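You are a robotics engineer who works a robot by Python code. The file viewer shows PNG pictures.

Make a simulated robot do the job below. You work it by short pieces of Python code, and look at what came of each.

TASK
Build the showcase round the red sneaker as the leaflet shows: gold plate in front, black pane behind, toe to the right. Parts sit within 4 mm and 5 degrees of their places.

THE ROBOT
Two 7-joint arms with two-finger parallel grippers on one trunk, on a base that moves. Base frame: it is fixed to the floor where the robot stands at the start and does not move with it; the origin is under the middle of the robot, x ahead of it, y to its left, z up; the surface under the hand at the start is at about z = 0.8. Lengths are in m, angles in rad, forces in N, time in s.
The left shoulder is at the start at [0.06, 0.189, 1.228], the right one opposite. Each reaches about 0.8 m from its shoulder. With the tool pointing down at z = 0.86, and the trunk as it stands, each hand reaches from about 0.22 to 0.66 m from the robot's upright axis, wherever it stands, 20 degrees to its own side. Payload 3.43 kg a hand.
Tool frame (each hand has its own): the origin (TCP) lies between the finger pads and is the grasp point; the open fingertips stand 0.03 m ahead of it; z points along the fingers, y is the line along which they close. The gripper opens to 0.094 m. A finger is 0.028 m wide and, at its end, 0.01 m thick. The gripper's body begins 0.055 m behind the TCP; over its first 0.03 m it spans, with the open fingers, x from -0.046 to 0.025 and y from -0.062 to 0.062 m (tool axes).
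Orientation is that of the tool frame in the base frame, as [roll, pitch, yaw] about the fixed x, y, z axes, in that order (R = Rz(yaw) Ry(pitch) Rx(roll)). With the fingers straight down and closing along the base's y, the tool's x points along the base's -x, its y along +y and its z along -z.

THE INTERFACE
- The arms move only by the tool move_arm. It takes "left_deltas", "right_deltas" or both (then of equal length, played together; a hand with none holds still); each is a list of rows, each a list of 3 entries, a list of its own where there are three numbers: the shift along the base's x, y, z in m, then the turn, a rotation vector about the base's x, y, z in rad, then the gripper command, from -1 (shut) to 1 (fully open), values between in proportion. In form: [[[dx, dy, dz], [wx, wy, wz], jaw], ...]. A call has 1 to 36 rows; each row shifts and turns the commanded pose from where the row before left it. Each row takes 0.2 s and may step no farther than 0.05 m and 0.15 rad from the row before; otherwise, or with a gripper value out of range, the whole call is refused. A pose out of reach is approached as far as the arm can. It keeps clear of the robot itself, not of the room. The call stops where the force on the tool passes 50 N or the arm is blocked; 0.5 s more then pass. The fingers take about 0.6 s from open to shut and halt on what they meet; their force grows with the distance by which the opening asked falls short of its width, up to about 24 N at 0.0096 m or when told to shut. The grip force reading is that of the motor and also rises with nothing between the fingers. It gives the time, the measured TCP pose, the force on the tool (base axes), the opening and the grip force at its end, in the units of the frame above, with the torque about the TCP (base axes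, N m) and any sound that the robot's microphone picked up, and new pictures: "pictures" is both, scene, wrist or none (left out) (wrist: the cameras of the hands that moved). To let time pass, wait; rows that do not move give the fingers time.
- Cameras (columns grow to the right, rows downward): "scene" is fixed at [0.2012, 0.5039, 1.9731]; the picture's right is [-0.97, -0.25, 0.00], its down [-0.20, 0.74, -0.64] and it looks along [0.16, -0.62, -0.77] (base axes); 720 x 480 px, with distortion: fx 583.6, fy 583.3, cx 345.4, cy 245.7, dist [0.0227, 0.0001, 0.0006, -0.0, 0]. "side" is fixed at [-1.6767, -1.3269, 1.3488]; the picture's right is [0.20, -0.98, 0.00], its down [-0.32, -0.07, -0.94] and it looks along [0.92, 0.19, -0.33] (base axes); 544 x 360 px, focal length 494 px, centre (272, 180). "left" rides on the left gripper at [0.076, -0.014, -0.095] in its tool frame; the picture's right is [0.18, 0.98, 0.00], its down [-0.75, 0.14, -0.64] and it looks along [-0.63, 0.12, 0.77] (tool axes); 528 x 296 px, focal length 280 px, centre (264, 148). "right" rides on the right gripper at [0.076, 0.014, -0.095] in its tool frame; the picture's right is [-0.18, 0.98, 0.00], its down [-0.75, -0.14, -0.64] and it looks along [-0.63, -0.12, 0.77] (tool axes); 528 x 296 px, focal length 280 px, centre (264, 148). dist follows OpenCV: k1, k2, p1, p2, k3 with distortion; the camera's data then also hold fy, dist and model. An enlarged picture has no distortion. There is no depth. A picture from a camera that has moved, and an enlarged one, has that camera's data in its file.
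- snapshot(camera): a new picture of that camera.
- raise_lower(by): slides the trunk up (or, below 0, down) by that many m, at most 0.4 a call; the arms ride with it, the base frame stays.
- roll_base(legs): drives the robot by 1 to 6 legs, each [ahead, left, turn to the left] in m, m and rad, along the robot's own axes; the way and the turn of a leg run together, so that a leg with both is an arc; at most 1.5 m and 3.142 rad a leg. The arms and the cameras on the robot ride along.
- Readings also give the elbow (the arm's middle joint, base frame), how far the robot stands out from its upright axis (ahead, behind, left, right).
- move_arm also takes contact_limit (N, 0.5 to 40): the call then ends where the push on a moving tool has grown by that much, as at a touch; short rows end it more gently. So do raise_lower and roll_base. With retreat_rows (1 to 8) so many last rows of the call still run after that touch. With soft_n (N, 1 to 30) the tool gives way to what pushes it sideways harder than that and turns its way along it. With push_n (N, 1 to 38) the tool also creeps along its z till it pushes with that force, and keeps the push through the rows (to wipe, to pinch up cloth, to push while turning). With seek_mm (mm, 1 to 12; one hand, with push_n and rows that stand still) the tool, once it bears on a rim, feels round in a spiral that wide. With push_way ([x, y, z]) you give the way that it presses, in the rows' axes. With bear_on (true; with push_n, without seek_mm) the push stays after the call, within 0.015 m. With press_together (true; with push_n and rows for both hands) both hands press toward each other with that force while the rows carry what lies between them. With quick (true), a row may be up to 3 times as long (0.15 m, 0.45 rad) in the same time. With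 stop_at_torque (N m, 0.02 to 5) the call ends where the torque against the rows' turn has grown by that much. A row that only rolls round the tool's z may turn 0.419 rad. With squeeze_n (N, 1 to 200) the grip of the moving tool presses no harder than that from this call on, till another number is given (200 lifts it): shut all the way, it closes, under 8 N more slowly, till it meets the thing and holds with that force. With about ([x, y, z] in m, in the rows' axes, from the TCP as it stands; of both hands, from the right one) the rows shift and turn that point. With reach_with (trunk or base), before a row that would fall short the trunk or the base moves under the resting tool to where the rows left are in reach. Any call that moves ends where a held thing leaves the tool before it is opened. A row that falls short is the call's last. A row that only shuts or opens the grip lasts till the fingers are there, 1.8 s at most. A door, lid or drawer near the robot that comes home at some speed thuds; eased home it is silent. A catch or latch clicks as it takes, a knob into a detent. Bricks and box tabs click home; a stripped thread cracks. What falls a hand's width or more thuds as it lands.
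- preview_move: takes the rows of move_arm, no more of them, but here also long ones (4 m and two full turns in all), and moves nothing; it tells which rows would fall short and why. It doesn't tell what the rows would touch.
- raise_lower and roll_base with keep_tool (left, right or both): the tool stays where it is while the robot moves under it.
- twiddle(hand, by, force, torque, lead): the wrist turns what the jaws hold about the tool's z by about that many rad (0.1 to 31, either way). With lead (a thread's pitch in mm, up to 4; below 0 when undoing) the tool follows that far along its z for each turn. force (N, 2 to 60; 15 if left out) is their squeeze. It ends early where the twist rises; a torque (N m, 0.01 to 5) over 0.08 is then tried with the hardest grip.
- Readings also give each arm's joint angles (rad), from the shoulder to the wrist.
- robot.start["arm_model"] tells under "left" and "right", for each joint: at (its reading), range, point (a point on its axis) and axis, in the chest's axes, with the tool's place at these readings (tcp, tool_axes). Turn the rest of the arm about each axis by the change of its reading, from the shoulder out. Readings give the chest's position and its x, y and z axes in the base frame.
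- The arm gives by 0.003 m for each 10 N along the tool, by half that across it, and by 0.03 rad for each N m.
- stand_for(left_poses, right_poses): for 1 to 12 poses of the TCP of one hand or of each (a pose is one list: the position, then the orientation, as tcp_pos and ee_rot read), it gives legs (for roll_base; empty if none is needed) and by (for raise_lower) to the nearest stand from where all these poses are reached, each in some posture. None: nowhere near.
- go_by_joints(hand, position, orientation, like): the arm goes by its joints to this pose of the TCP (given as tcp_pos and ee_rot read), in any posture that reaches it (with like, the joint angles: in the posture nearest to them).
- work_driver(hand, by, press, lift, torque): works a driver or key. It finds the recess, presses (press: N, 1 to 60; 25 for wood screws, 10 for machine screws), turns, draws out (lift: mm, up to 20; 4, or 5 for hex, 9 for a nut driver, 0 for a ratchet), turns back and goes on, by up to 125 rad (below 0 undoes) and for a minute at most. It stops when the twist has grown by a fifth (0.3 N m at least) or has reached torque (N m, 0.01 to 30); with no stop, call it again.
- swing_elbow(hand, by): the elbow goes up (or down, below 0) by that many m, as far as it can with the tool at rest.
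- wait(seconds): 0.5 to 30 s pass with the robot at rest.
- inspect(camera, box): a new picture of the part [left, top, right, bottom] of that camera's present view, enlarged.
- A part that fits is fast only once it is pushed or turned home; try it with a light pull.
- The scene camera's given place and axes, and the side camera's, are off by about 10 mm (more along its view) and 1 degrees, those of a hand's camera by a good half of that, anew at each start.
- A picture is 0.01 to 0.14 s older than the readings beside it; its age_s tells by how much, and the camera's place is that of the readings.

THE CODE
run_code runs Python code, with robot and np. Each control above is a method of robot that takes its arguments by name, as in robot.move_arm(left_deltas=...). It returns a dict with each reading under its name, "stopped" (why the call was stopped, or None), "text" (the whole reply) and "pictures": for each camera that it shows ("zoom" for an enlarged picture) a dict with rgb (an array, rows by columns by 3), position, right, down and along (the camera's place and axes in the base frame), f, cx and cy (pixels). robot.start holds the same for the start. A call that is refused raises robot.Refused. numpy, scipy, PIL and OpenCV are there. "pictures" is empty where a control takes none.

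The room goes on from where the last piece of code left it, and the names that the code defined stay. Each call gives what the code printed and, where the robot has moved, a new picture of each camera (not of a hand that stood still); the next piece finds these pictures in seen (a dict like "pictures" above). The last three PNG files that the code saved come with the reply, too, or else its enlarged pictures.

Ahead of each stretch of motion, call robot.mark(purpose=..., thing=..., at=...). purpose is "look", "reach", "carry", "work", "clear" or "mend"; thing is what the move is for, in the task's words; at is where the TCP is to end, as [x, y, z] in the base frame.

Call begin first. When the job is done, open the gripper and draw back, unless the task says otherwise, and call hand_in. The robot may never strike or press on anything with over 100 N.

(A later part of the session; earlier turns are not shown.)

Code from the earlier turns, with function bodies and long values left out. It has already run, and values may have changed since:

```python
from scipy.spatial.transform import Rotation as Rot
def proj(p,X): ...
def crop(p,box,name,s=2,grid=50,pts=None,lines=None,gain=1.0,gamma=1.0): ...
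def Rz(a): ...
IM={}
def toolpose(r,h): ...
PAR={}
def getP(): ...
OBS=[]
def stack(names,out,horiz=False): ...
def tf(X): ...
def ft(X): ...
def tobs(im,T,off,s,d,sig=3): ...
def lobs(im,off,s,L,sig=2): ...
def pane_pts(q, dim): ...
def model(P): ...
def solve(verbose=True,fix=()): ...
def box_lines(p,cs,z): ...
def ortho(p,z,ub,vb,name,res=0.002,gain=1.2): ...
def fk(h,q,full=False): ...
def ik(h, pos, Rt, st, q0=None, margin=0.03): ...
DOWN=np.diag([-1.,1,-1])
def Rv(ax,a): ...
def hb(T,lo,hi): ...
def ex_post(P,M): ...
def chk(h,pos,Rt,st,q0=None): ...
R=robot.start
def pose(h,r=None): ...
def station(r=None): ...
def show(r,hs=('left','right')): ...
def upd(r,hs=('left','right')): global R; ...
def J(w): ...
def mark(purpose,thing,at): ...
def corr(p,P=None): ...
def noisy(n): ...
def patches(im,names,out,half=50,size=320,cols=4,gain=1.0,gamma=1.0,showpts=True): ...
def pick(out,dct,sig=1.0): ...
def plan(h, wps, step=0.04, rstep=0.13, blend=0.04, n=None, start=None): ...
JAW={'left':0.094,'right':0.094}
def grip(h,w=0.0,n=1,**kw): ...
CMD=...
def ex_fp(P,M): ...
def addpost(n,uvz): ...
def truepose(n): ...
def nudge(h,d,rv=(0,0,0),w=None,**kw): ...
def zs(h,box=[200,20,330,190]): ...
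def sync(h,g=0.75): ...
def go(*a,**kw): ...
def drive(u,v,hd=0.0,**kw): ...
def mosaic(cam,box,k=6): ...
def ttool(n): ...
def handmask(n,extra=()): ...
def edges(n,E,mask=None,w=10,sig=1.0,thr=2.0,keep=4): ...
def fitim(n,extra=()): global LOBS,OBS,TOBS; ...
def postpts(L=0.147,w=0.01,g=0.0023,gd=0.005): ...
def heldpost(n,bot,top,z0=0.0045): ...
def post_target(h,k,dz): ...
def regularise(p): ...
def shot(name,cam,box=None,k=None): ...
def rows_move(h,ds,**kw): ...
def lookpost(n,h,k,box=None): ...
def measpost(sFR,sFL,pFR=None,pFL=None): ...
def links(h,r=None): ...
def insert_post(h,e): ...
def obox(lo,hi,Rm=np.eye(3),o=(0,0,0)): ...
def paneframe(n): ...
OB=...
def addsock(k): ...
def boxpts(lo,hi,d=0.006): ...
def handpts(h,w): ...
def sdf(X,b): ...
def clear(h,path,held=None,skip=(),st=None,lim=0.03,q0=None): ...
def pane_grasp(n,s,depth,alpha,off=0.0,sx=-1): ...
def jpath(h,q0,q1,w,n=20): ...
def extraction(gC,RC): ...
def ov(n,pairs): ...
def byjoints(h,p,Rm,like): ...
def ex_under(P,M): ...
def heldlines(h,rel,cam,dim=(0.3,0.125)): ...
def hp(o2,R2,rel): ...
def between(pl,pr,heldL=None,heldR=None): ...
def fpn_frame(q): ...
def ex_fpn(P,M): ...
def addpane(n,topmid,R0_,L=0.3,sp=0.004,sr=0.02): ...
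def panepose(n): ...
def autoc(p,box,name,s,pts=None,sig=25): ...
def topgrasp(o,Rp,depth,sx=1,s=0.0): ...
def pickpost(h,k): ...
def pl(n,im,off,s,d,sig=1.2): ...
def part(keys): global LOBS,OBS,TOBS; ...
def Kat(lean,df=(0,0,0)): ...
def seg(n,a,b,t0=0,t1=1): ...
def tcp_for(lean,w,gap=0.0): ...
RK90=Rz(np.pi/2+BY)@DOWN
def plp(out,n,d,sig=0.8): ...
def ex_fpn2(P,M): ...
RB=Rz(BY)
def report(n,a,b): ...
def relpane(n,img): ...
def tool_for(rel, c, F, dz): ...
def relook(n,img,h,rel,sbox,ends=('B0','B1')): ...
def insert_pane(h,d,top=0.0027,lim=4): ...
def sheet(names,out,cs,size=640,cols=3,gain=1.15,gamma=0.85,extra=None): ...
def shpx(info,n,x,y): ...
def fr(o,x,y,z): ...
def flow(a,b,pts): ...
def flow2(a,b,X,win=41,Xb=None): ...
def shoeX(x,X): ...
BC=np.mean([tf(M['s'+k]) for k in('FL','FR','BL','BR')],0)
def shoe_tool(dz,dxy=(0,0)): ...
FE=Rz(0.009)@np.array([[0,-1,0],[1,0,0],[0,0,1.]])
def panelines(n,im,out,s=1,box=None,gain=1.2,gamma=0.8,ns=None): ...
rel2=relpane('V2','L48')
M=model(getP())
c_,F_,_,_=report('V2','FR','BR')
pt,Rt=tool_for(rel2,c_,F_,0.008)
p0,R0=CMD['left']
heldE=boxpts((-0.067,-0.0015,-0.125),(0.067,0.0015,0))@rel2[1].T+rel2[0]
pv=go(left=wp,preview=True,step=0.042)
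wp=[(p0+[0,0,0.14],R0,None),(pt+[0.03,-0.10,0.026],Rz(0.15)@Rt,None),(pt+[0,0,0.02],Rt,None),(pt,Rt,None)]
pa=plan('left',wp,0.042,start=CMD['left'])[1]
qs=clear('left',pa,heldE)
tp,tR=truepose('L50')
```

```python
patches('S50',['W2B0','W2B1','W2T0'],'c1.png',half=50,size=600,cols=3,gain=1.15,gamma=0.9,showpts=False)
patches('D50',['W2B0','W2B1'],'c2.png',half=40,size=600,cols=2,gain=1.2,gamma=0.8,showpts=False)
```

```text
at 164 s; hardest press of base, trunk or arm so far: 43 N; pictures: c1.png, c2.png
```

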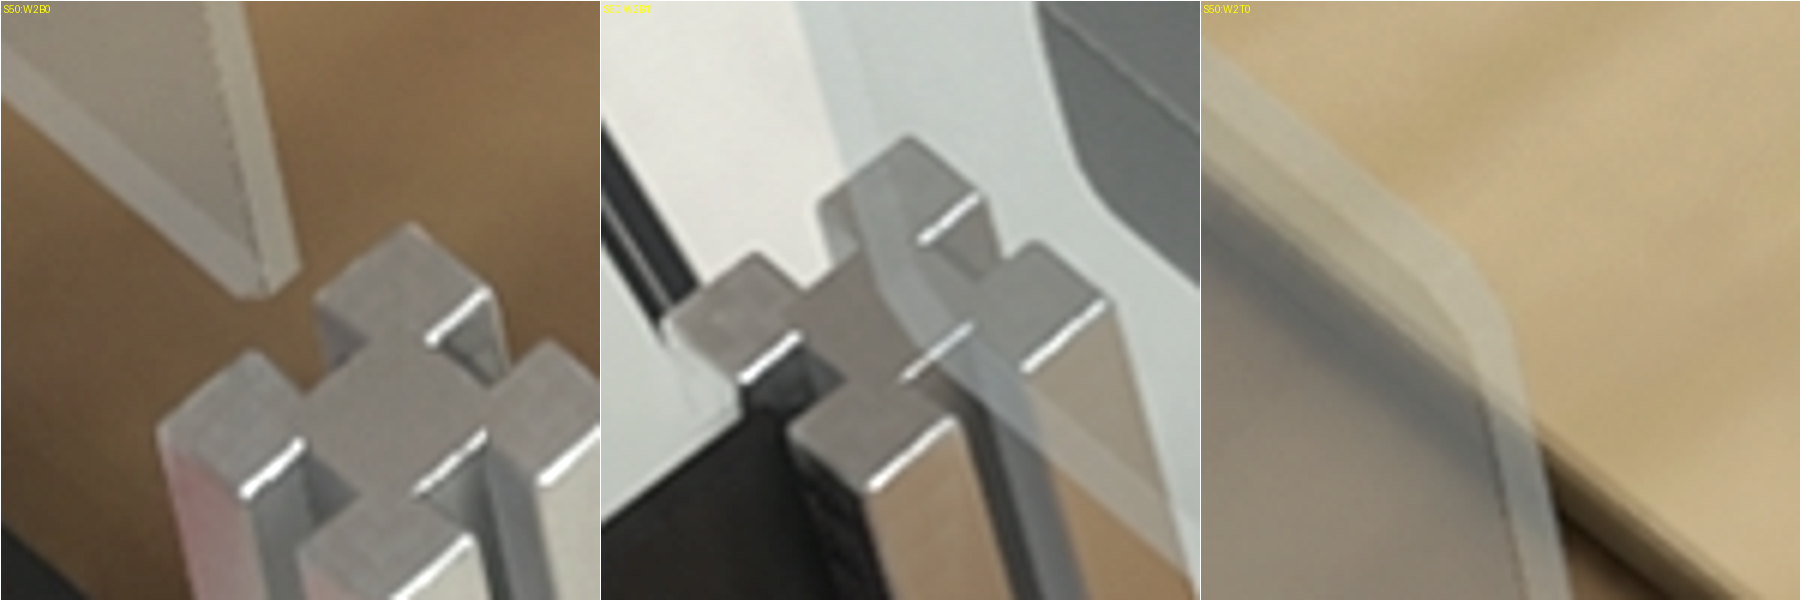

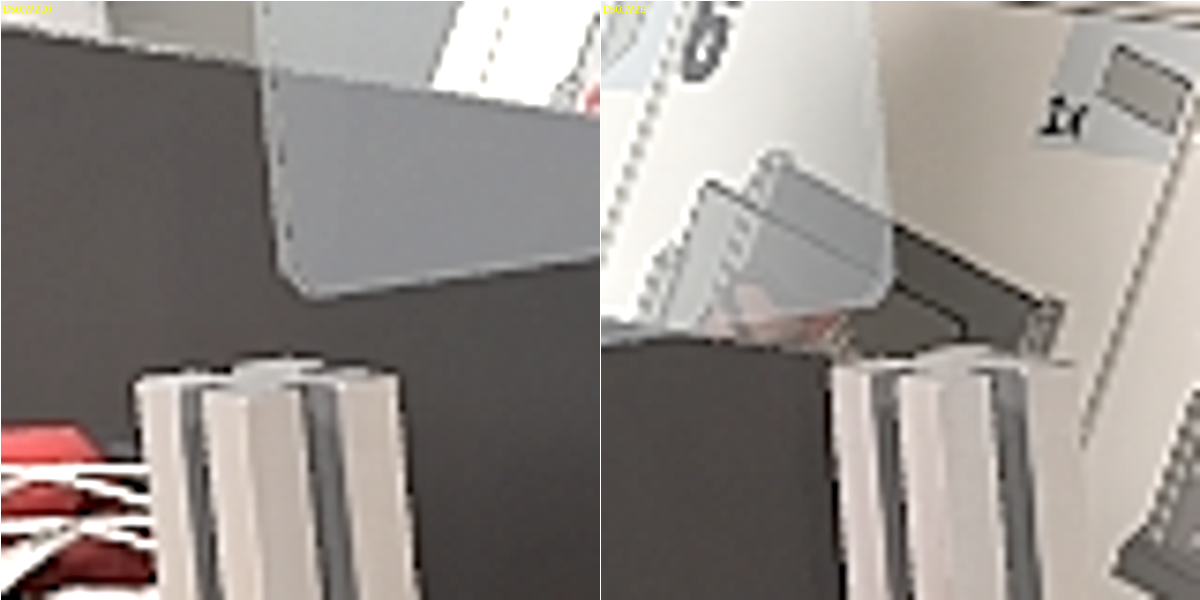

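```python
plp('c1.png','W2',{'B0p-B1p':[(15,113),(120,200),(225,287),(930,360),(1050,459),(1160,550)],'T0m-B0m':[(246,15),(272,135),(297,255),(1515,350),(1568,585)],'T0p-B0p':[(212,15),(236,140),(258,255)],'T1p-B1p':[(802,15),(836,140),(872,270)],'T0m-T1m':[(1215,50),(1330,147),(1450,246)]},sig=0.5)
pick('c1.png',{'tFRBR':(411,220),'tFRBL':(154,428),'tBRBR':(908,131),'tBRFL':(868,494),'tBRFR':(1114,302)},sig=0.6)
plp('c2.png','W2',{'B0m-B1m':[(330,296),(580,262),(640,337),(860,309)],'T0p-B0p':[(258,90),(277,260)],'T1m-B1m':[(878,60),(894,270)]},sig=0.6)
pick('c2.png',{'tFRFL':(135,381),'tFRBR':(401,375),'tBRFL':(830,366)},sig=0.8)
pl('W2','L50',(0,0),0.9,{'T0m-T1m':[(1012,168),(960,350),(900,545),(820,800)],'T0p-T1p':[(1072,178),(1015,341),(957,526),(868,810),(815,970)],'T0m-B0m':[(975,0),(1018,76)],'T0p-B0p':[(1025,0),(1079,87)],'B0m-B1m':[(790,0),(760,152),(727,330),(695,500)]},sig=2.5)
PAR['plen'][2][0]=0.0002;PAR['plen'][2][2]=0.0003
part(['fpn_W2','n_L50','plen']);c_,F_,o_,R_=report('W2','FR','BR')
p=corr(IM['S50']);M=model(getP());print([(o[1],(proj(p,M[o[1]])[0]-o[2:4]).round(1)) for o in OBS if o[0]=='S50'])
p=corr(IM['D50']);print([(o[1],(proj(p,M[o[1]])[0]-o[2:4]).round(1)) for o in OBS if o[0]=='D50'])
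rel2b=relpane('W2','L50');print(rel2b[0],rel2b[1].round(4))
```

```text
plen [0.299  0.1319 0.1243] +- [0.0002 0.0003 0.0002]
n_L50 [ 0.0002  0.0008  0.0007 -0.0002  0.0001 -0.0002] +- [0.0002 0.0002 0.0006 0.0009 0.001  0.001 ]
fpn_W2 [ 0.6217  0.1648  1.0835  0.0006  0.0023 -0.0051] +- [0.0002 0.0001 0.0003 0.0009 0.0018 0.0011]
rms 1.7560304182334707 [('S50', 'W2T0p-W2B0p', [-1.8]), ('L50', 'W2T0p-W2T1p', [6.5])]
span 0.14395835192878648 ends (along, across, up) mm [-66.7   2.1   7.9] [65.2  1.8  7.5] turn needed [ 0.0008 -0.0029  0.002 ]
[('tFRBR', array([-0.2,  0.1])), ('tFRBL', array([ 0.8, -0.2])), ('tBRBR', array([0.2, 0.1])), ('tBRFL', array([-0.6, -0.3])), ('tBRFR', array([-0.,  0.]))]
[('tFRFL', array([ 1. , -0.1])), ('tFRBR', array([-0.3,  0.1])), ('tBRFL', array([ 0.4, -0.1]))]
[-0.001   0.     -0.0227] [[-1.     -0.0012 -0.0015]
 [-0.0012  1.      0.0002]
 [ 0.0015  0.0002 -1.    ]]
at 164 s; hardest press of base, trunk or arm so far: 43 N; pictures: none, as the robot has not moved
```

```python
rows_move('left',[[0.0005,-0.0013,-0.003],[0.00025,-0.0007,-0.0025],[0,0,0]])
shot('S51','scene',[185,215,290,345]);shot('D51','side',[115,55,175,125])
addpane('W2b',o_+[0.00075,-0.002,-0.0055],R_,L=0.134,sp=0.001,sr=0.002)
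patches('S51',['W2bB0','W2bB1'],'c1.png',half=50,size=600,cols=2,gain=1.15,gamma=0.9,showpts=False)
patches('D51',['W2bB0','W2bB1'],'c2.png',half=40,size=600,cols=2,gain=1.2,gamma=0.8,showpts=False)
```

```text
t 164.8 stopped None st [ 0.2626 -0.2682  0.0053  1.326 ]
  left [0.6217 0.1621 1.0546] rot [-0.0016  0.001  -0.01  ] F [ 0.4  0.4 -0.4] T [-0.03 -0.01 -0.04] w 0.0066 g 23.9
   ["left joints allow a turn about the tool's z of: [2.269, -3.665]", 'hardest press of base, trunk or arm so far: 43 N', 'stops so far: 1']
at 165 s; hardest press of base, trunk or arm so far: 43 N; pictures: scene, left, side, c1.png, c2.png
```

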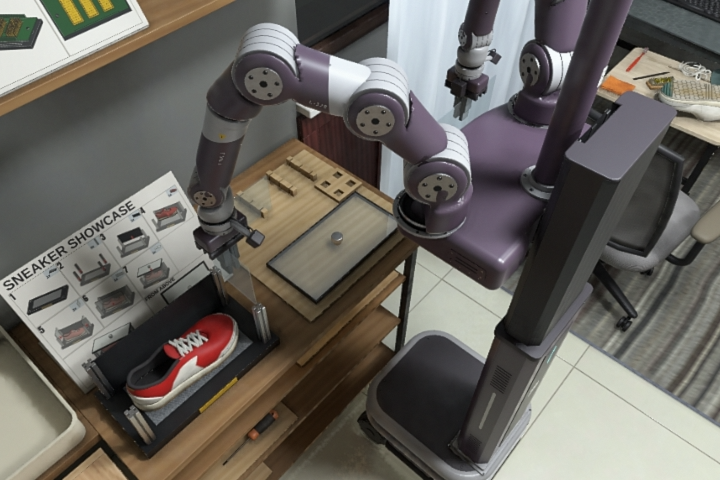

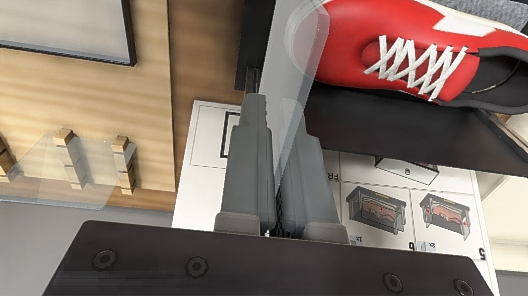

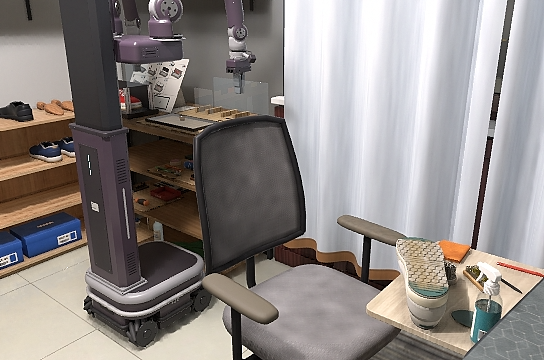

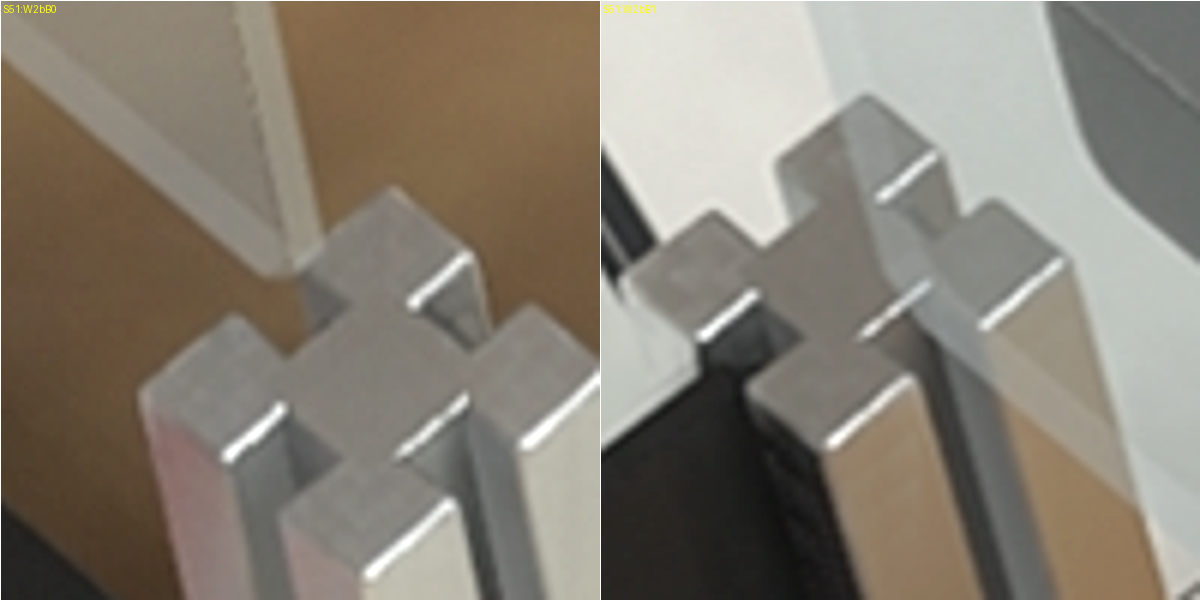

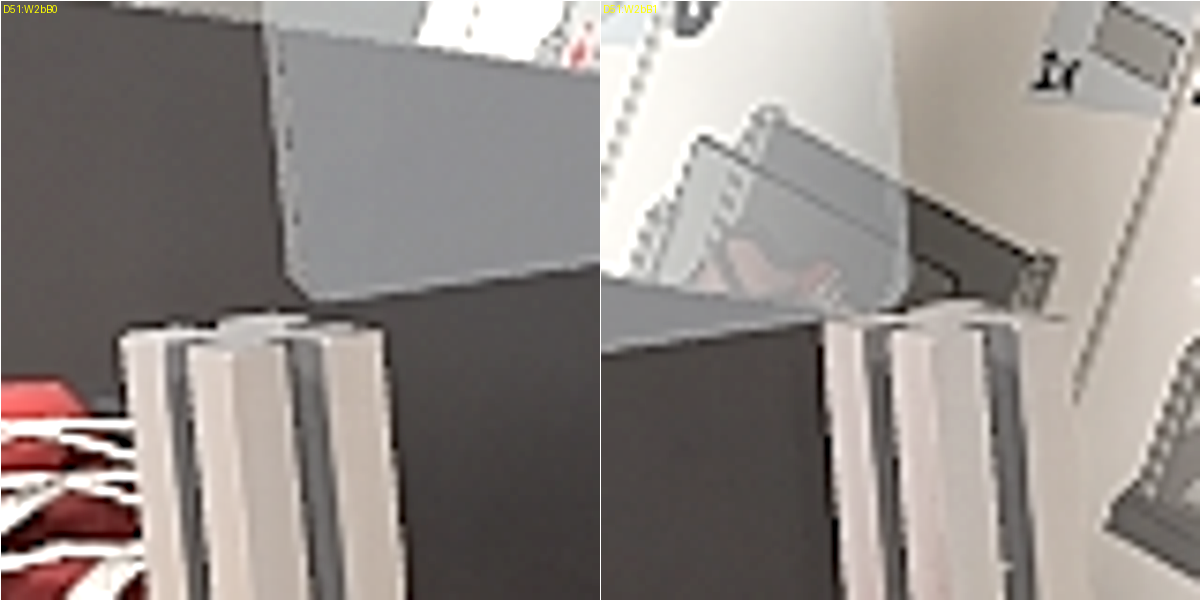

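```python
plp('c1.png','W2b',{'B0p-B1p':[(15,70),(140,175),(255,271),(945,347),(1050,433),(1130,499)],'T0m-B0m':[(273,15),(298,130),(320,232)],'T1p-B1p':[(817,15),(850,140),(882,260)]},sig=0.5)
plp('c2.png','W2b',{'B0m-B1m':[(335,301),(580,267),(640,346),(800,323)],'T0p-B0p':[(262,50),(286,265)],'T1m-B1m':[(891,60),(911,270)]},sig=0.6)
part(['fpn_W2b']);c_,F_,o_,R_=report('W2b','FR','BR')
```

```text
fpn_W2b [ 0.6222  0.1621  1.0784 -0.0004  0.0002 -0.0019] +- [0.0003 0.0002 0.0002 0.0019 0.0017 0.001 ]
rms 0.4160598622980732 []
span 0.14395835192878648 ends (along, across, up) mm [-66.2  -0.6   2.8] [65.7 -1.1  2.4] turn needed [ 0.0012 -0.0031  0.0038]
at 165 s; hardest press of base, trunk or arm so far: 43 N; pictures: none, as the robot has not moved
```

```python
mark('carry','clear end pane',pose('left')[0]-[0,0,0.1287])
insert_pane('left',[0.0002,0.0008],top=0.0026,lim=4)
print(R['text'][:600])
shot('S52','scene',[185,235,290,355]);shot('D52','side',[115,65,175,125])
crop(IM['S52'],[0,0,630,720],'a.png',s=1.6,grid=0,gain=1.2,gamma=0.8);crop(IM['D52'],[0,0,360,360],'b.png',s=2.5,grid=0,gain=1.2,gamma=0.8)
```

```text
t 171.3 stopped stopped in row 16 (left hand): the force on the tool changed by as much as was asked; the commanded pose now lies on the row's line, as far along as the tool got st [ 0.2626 -0.2681  0.0053  1.3259]
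  left [0.6219 0.1623 0.928 ] rot [-0.0016  0.001  -0.01  ] F [0.  0.1 0.5] T [-0.02 -0.03 -0.03] w 0.0066 g 24.2
   ["left joints allow a turn about the tool's z of: [2.269, -3.665]", 'hardest press of base, trunk or arm so far: 43 N', 'stops so far: 1', "stopped in row 16 (left hand): the force on the tool changed by as much as was asked; the commanded pose now lies on the row's line, as far along as the tool got"]
went down 0.12659999999999982 of 0.1286
time_s: 171.3
left_tcp_pos: [0.6279, -0.1374, 0.928]
left_ee_rot: [-3.14, -0.001, 2.661]
left_contact_force: [0.1, 0.1, 0.5]
left_torque: [-0.03, -0.02, -0.03]
left_width: 0.0066
left_grasp_force: 24.2
left_joint angles: [0.672, 1.038, 0.403, 1.508, 0.0, 0.192, -0.688]
left_elbow: [0.5424, -0.1546, 1.3892]
right_tcp_pos: [0.2445, -0.7735, 1.0307]
right_ee_rot: [-3.138, -0.001, -2.047]
right_contact_force: [-0.2, 0.1, -1.3]
right_torque: [0.03, 0.0, -0.01]
right_width: 0.0072
right_grasp_force: 24.0
right_joint angles: [0.468, 0.265, 0.96, 1.782, 0.014, 0.129, -2.042]
right_elbow: [0.2037, -0.7
at 171 s; hardest press of base, trunk or arm so far: 43 N; pictures: scene, left, side, a.png, b.png
```

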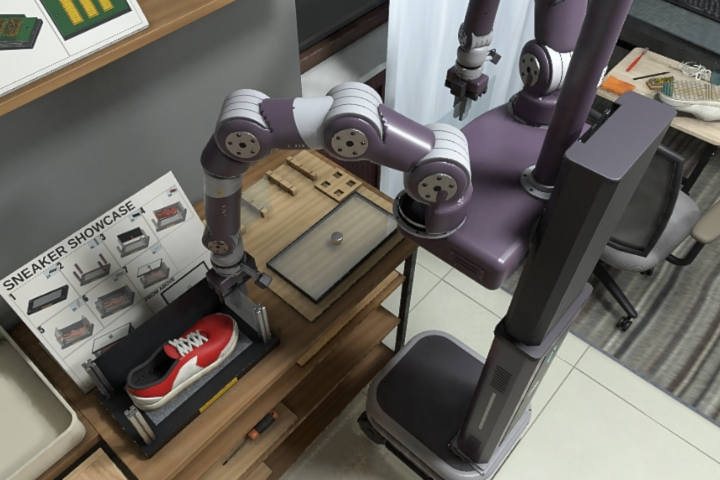

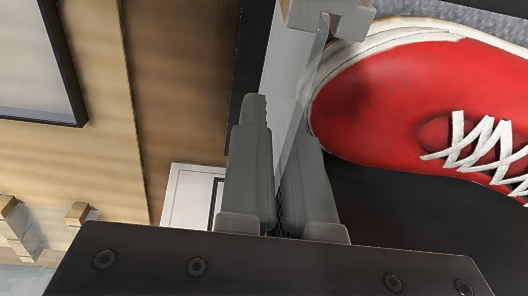

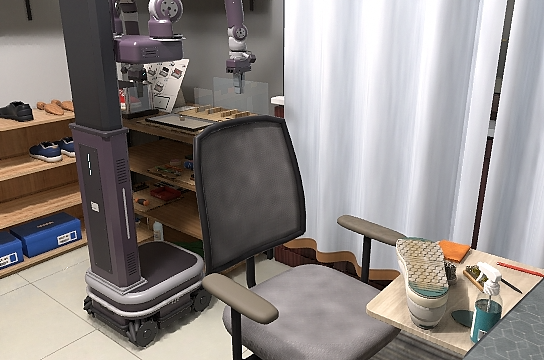

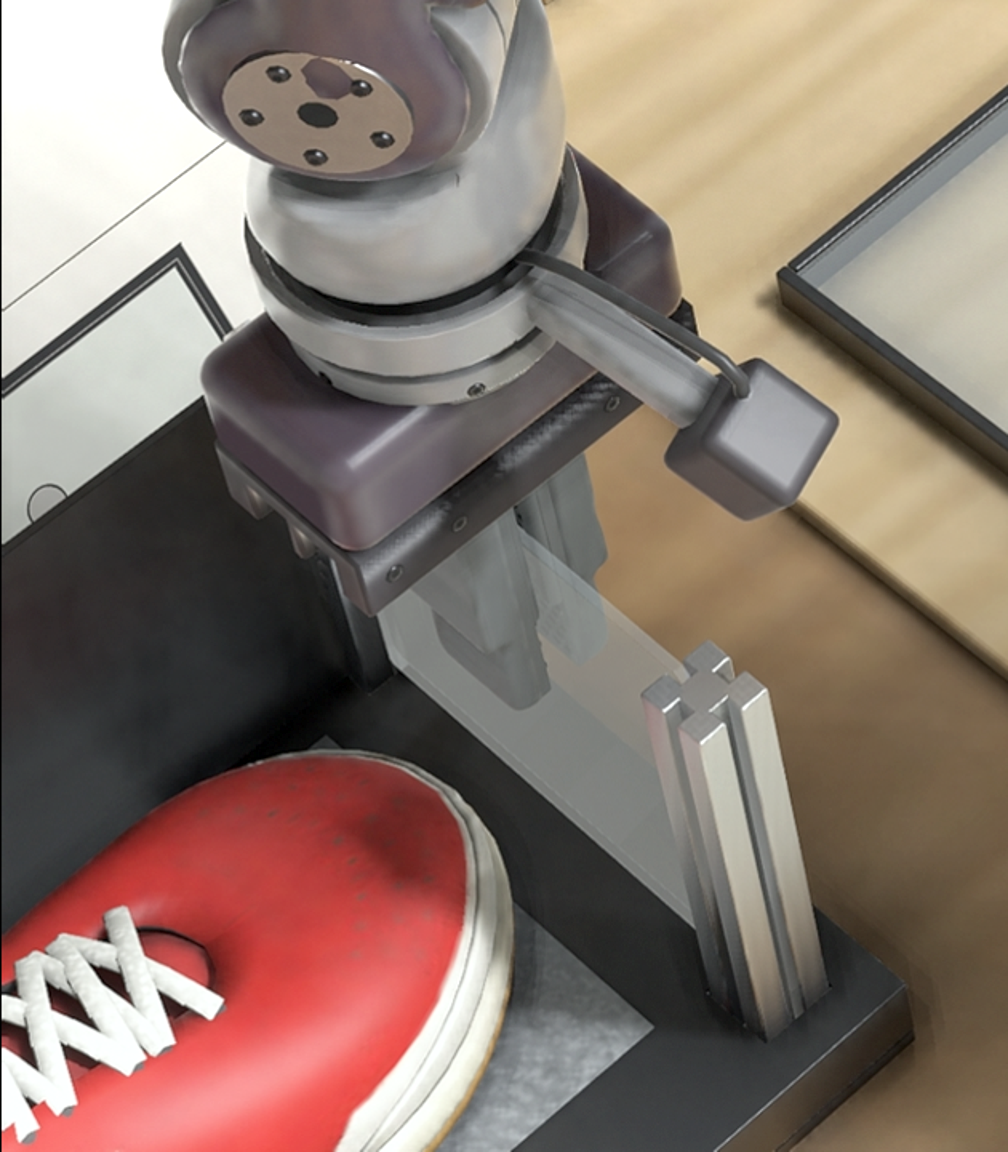

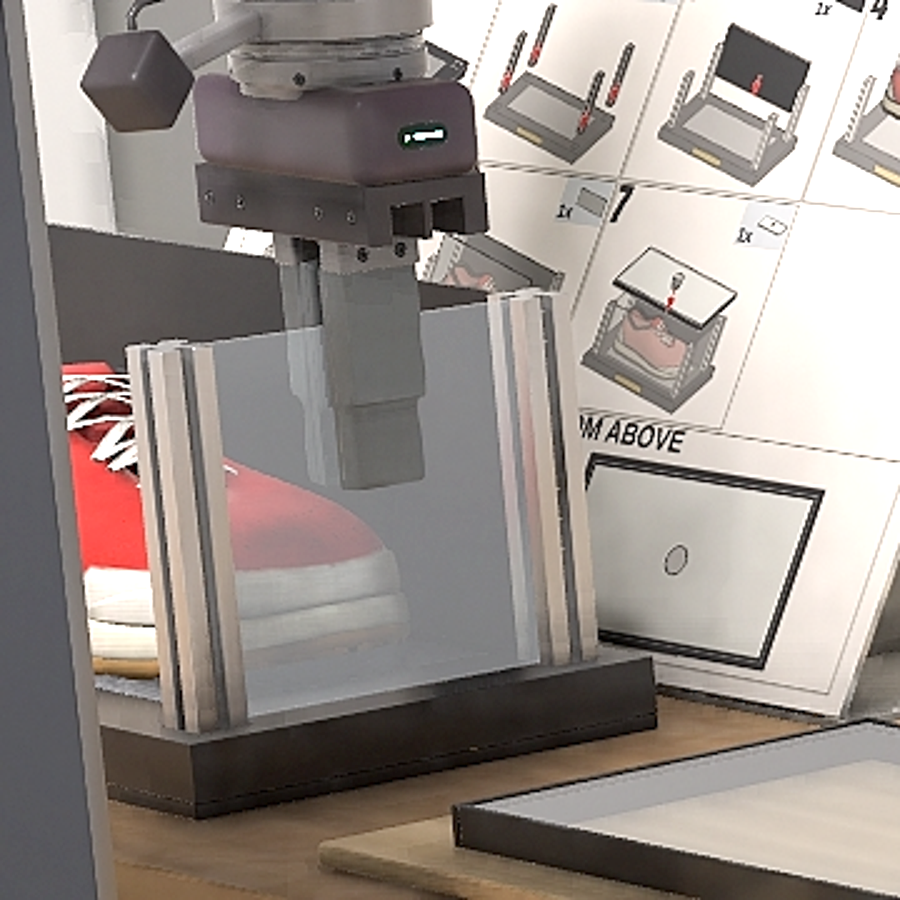

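```python
M=model(getP());cR=(tf(M['tFR'])+tf(M['tBR']))/2;cL=(tf(M['tFL'])+tf(M['tBL']))/2
OB['endR']=obox((-0.066,-0.0015,0.825),(0.066,0.0015,0.951),RB,(cR[0],cR[1],0))
OB['shoe']=obox((-0.051,-0.03,0.825),(0.051,0.13,0.917),RB,(BC[0],BC[1],0));OB['shoeT']=obox((-0.051,-0.132,0.825),(0.051,-0.03,0.885),RB,(BC[0],BC[1],0))
o1,R1=panepose('U1');g1=np.array([0.8467,-0.0675,0.910]);RG1=Rz(0.002)@RK90
p0,R0=CMD['left'];JAW0=JAW['left'];JAW['left']=0.024
wp1=[(p0+[0,0,0.095],R0,0.024),(g1+[-0.02,0.02,0.105],Rz(-0.1)@RG1,0.032),(g1+[0,0,0.07],RG1,0.032),(g1,RG1,0.032)]
pv=go(left=wp1,preview=True,step=0.046);JAW['left']=JAW0
qs=clear('left',pv['left'][1]);print(np.array(qs).round(2))
print([round(float(np.min(sdf(p_+handpts('left',w_)@R_.T,OB['endR'])))*1000) for p_,R_,w_ in pv['left'][1]])
```

```text
17 every row is in reach
left ik err 0.0 mm q end [ 0.02  1.54  0.1   0.74 -0.    0.77  1.54] {'hand/endR': (9, 0), 'hand/E1': (11, 15)}
[[ 0.67  0.98  0.38  1.56 -0.    0.22 -0.68]
 [ 0.67  0.86  0.35  1.66 -0.    0.27 -0.68]
 [ 0.63  0.8   0.33  1.7  -0.    0.31 -0.58]
 [ 0.57  0.81  0.33  1.69 -0.    0.33 -0.39]
 [ 0.51  0.82  0.32  1.66 -0.    0.34 -0.2 ]
 [ 0.45  0.84  0.31  1.63 -0.    0.36 -0.01]
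 [ 0.39  0.86  0.29  1.6  -0.    0.39  0.18]
 [ 0.33  0.89  0.28  1.56 -0.    0.42  0.36]
 [ 0.28  0.92  0.26  1.51 -0.    0.45  0.54]
 [ 0.23  0.95  0.24  1.45 -0.    0.49  0.72]
 [ 0.18  0.99  0.22  1.39 -0.    0.54  0.9 ]
 [ 0.13  1.04  0.19  1.32 -0.    0.59  1.07]
 [ 0.09  1.09  0.16  1.25 -0.    0.64  1.25]
 [ 0.05  1.17  0.12  1.15 -0.    0.7   1.41]
 [ 0.02  1.3   0.16  0.93 -0.    0.76  1.54]
 [ 0.01  1.46  0.12  0.81 -0.    0.76  1.54]
 [ 0.02  1.54  0.1   0.74 -0.    0.77  1.54]]
[9, 19, 39, 41, 44, 52, 66, 85, 106, 128, 151, 176, 201, 226, 242, 234, 230]
at 171 s; hardest press of base, trunk or arm so far: 43 N; pictures: scene, side
```

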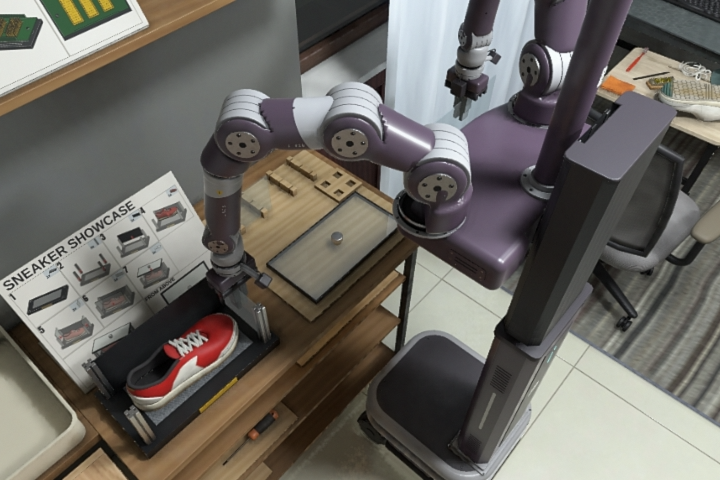

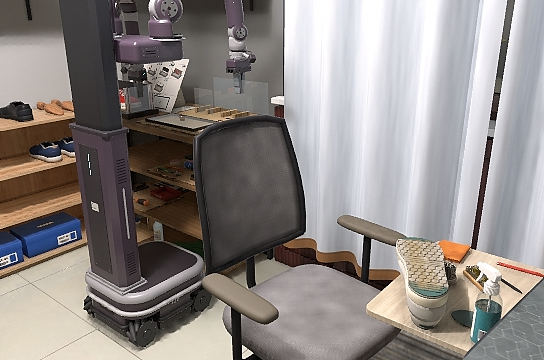

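```python
mark('clear','clear end pane',p0+[0,0,0.095])
grip('left',0.024)
mark('reach','second clear end pane',g1)
go(left=wp1,step=0.046)
shot('L53','left',[130,0,400,240],k=6);shot('S53','scene',[185,235,290,355])
panelines('U1','L53','a.png',s=0.7,gain=1.0,gamma=1.0);crop(IM['S53'],[0,0,630,720],'b.png',s=1.6,grid=0,gain=1.2,gamma=0.8)
```

```text
t 171.8 stopped None st [ 0.2625 -0.2681  0.0053  1.326 ]
  left [0.6208 0.1627 0.927 ] rot [-0.0016  0.001  -0.01  ] F [ 0.2 -0.1  1.4] T [-0.01 -0.    0.01] w 0.0239 g 0.0
   ["left joints allow a turn about the tool's z of: [2.269, -3.665]", 'hardest press of base, trunk or arm so far: 43 N', 'stops so far: 1']
t 175.7 stopped None st [ 0.2637 -0.2691  0.0053  1.3258]
  left [ 0.8477 -0.0667  0.9093] rot [0.0052 0.0067 1.5592] F [ 0.6 -0.1 -0.3] T [-0.01  0.03  0.01] w 0.0315 g 0.1
   ["left joints allow a turn about the tool's z of: [4.538, -1.396]", 'hardest press of base, trunk or arm so far: 43 N', 'stops so far: 1']
   err left [ 1.   0.8 -0.7] [-0.0009  0.0076 -0.0039]
at 176 s; hardest press of base, trunk or arm so far: 43 N; pictures: scene, left, side, a.png, b.png
```

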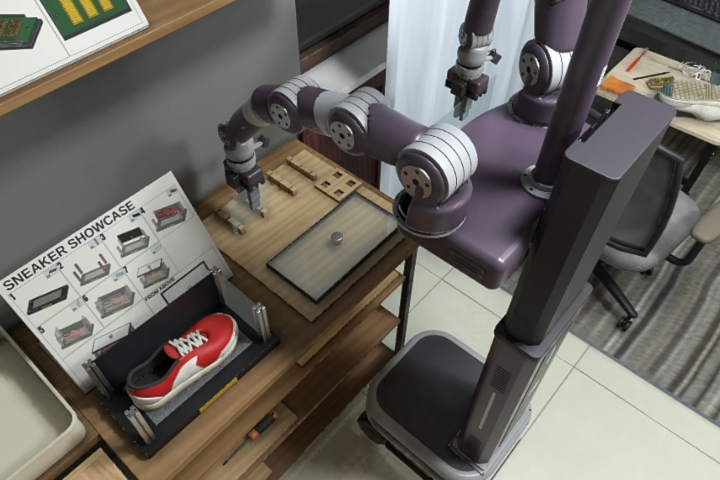

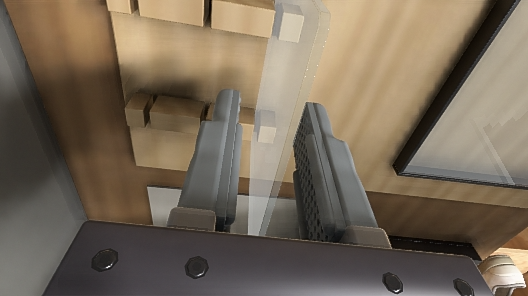

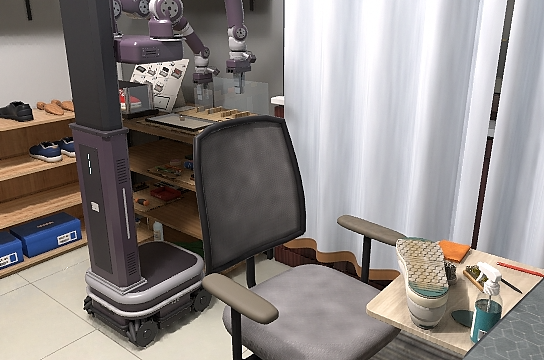

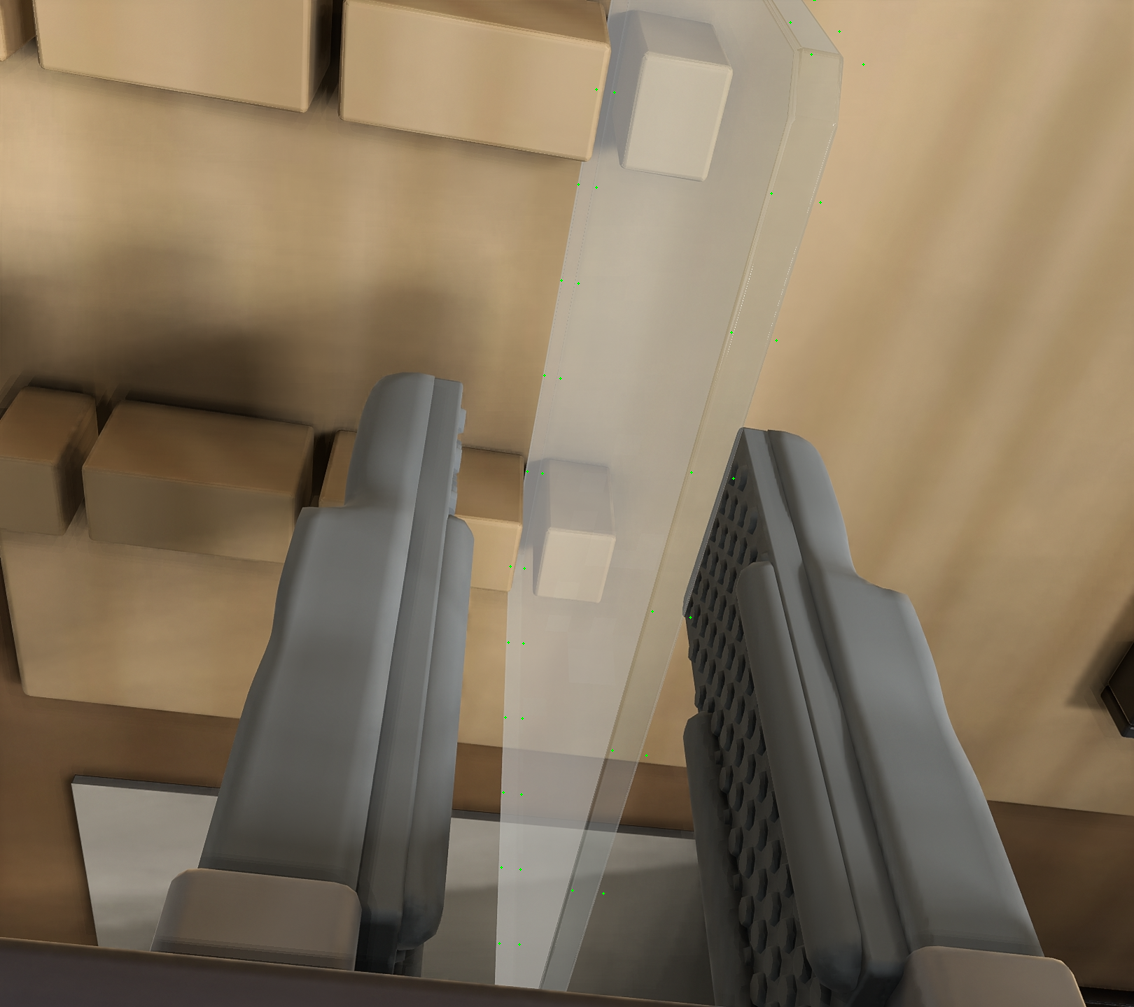

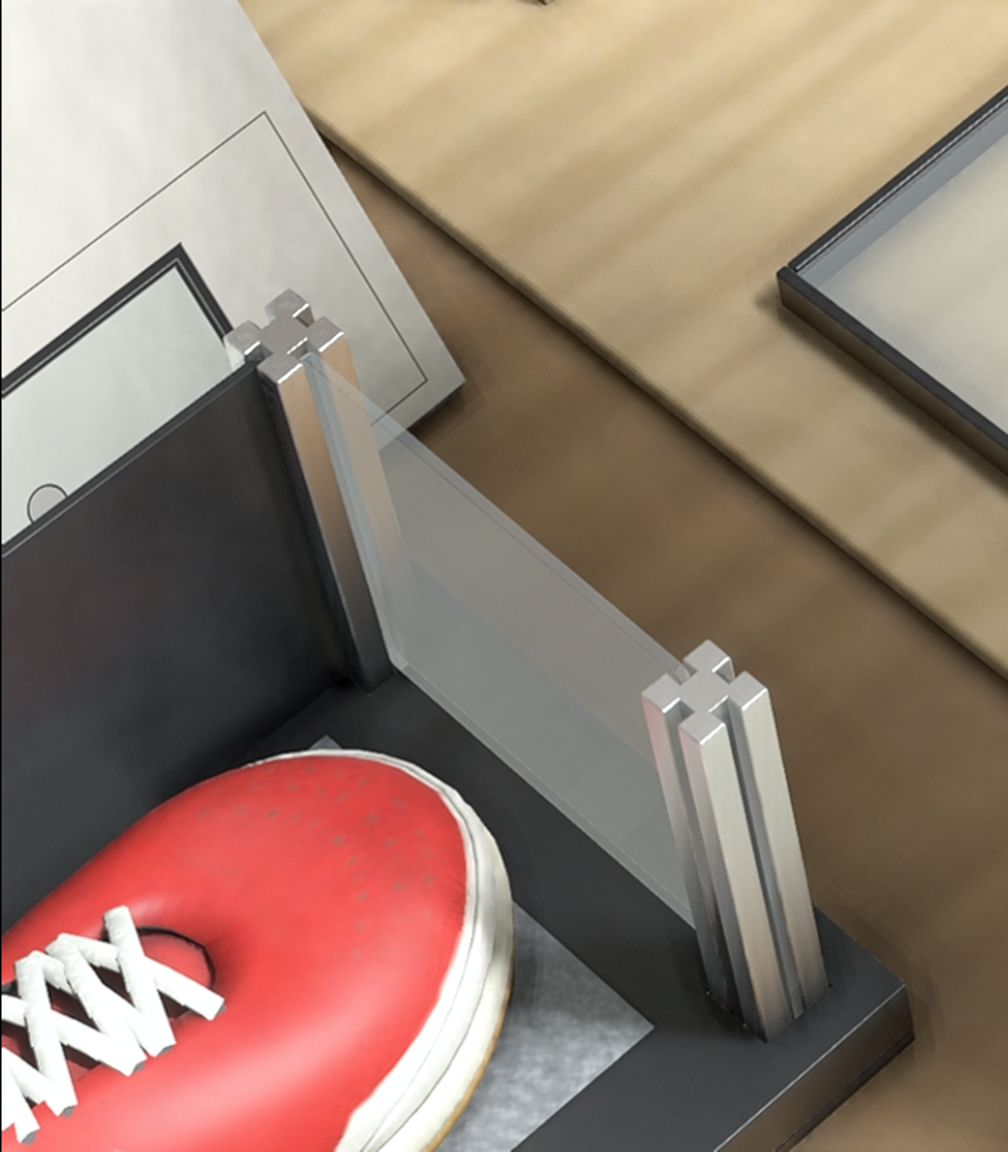

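```python
grip('left',0)
shot('L54','left',[130,0,400,240],k=6);shot('S54','scene',[205,150,285,250]);shot('D54','side',[180,65,240,120])
addpane('V1',panepose('U1')[0]+[0.001,0,0],FE,L=0.134,sp=0.002,sr=0.015)
panelines('V1','L54','a.png',s=0.9,gain=1.0,gamma=1.0);panelines('V1','S54','b.png',s=2,gain=1.0,gamma=1.1);panelines('V1','D54','c.png',s=3,gain=1.0,gamma=1.0)
```

```text
t 177.0 stopped None st [ 0.264  -0.2692  0.0053  1.3257]
  left [ 0.8474 -0.0667  0.9094] rot [0.0052 0.0067 1.5592] F [ 0.5 -0.6 -0.2] T [-0.04 -0.07  0.03] w 0.0066 g 24.1
   ["left joints allow a turn about the tool's z of: [4.538, -1.396]", 'hardest press of base, trunk or arm so far: 43 N', 'stops so far: 1']
at 177 s; hardest press of base, trunk or arm so far: 43 N; pictures: scene, left, side, a.png, b.png, c.png
```

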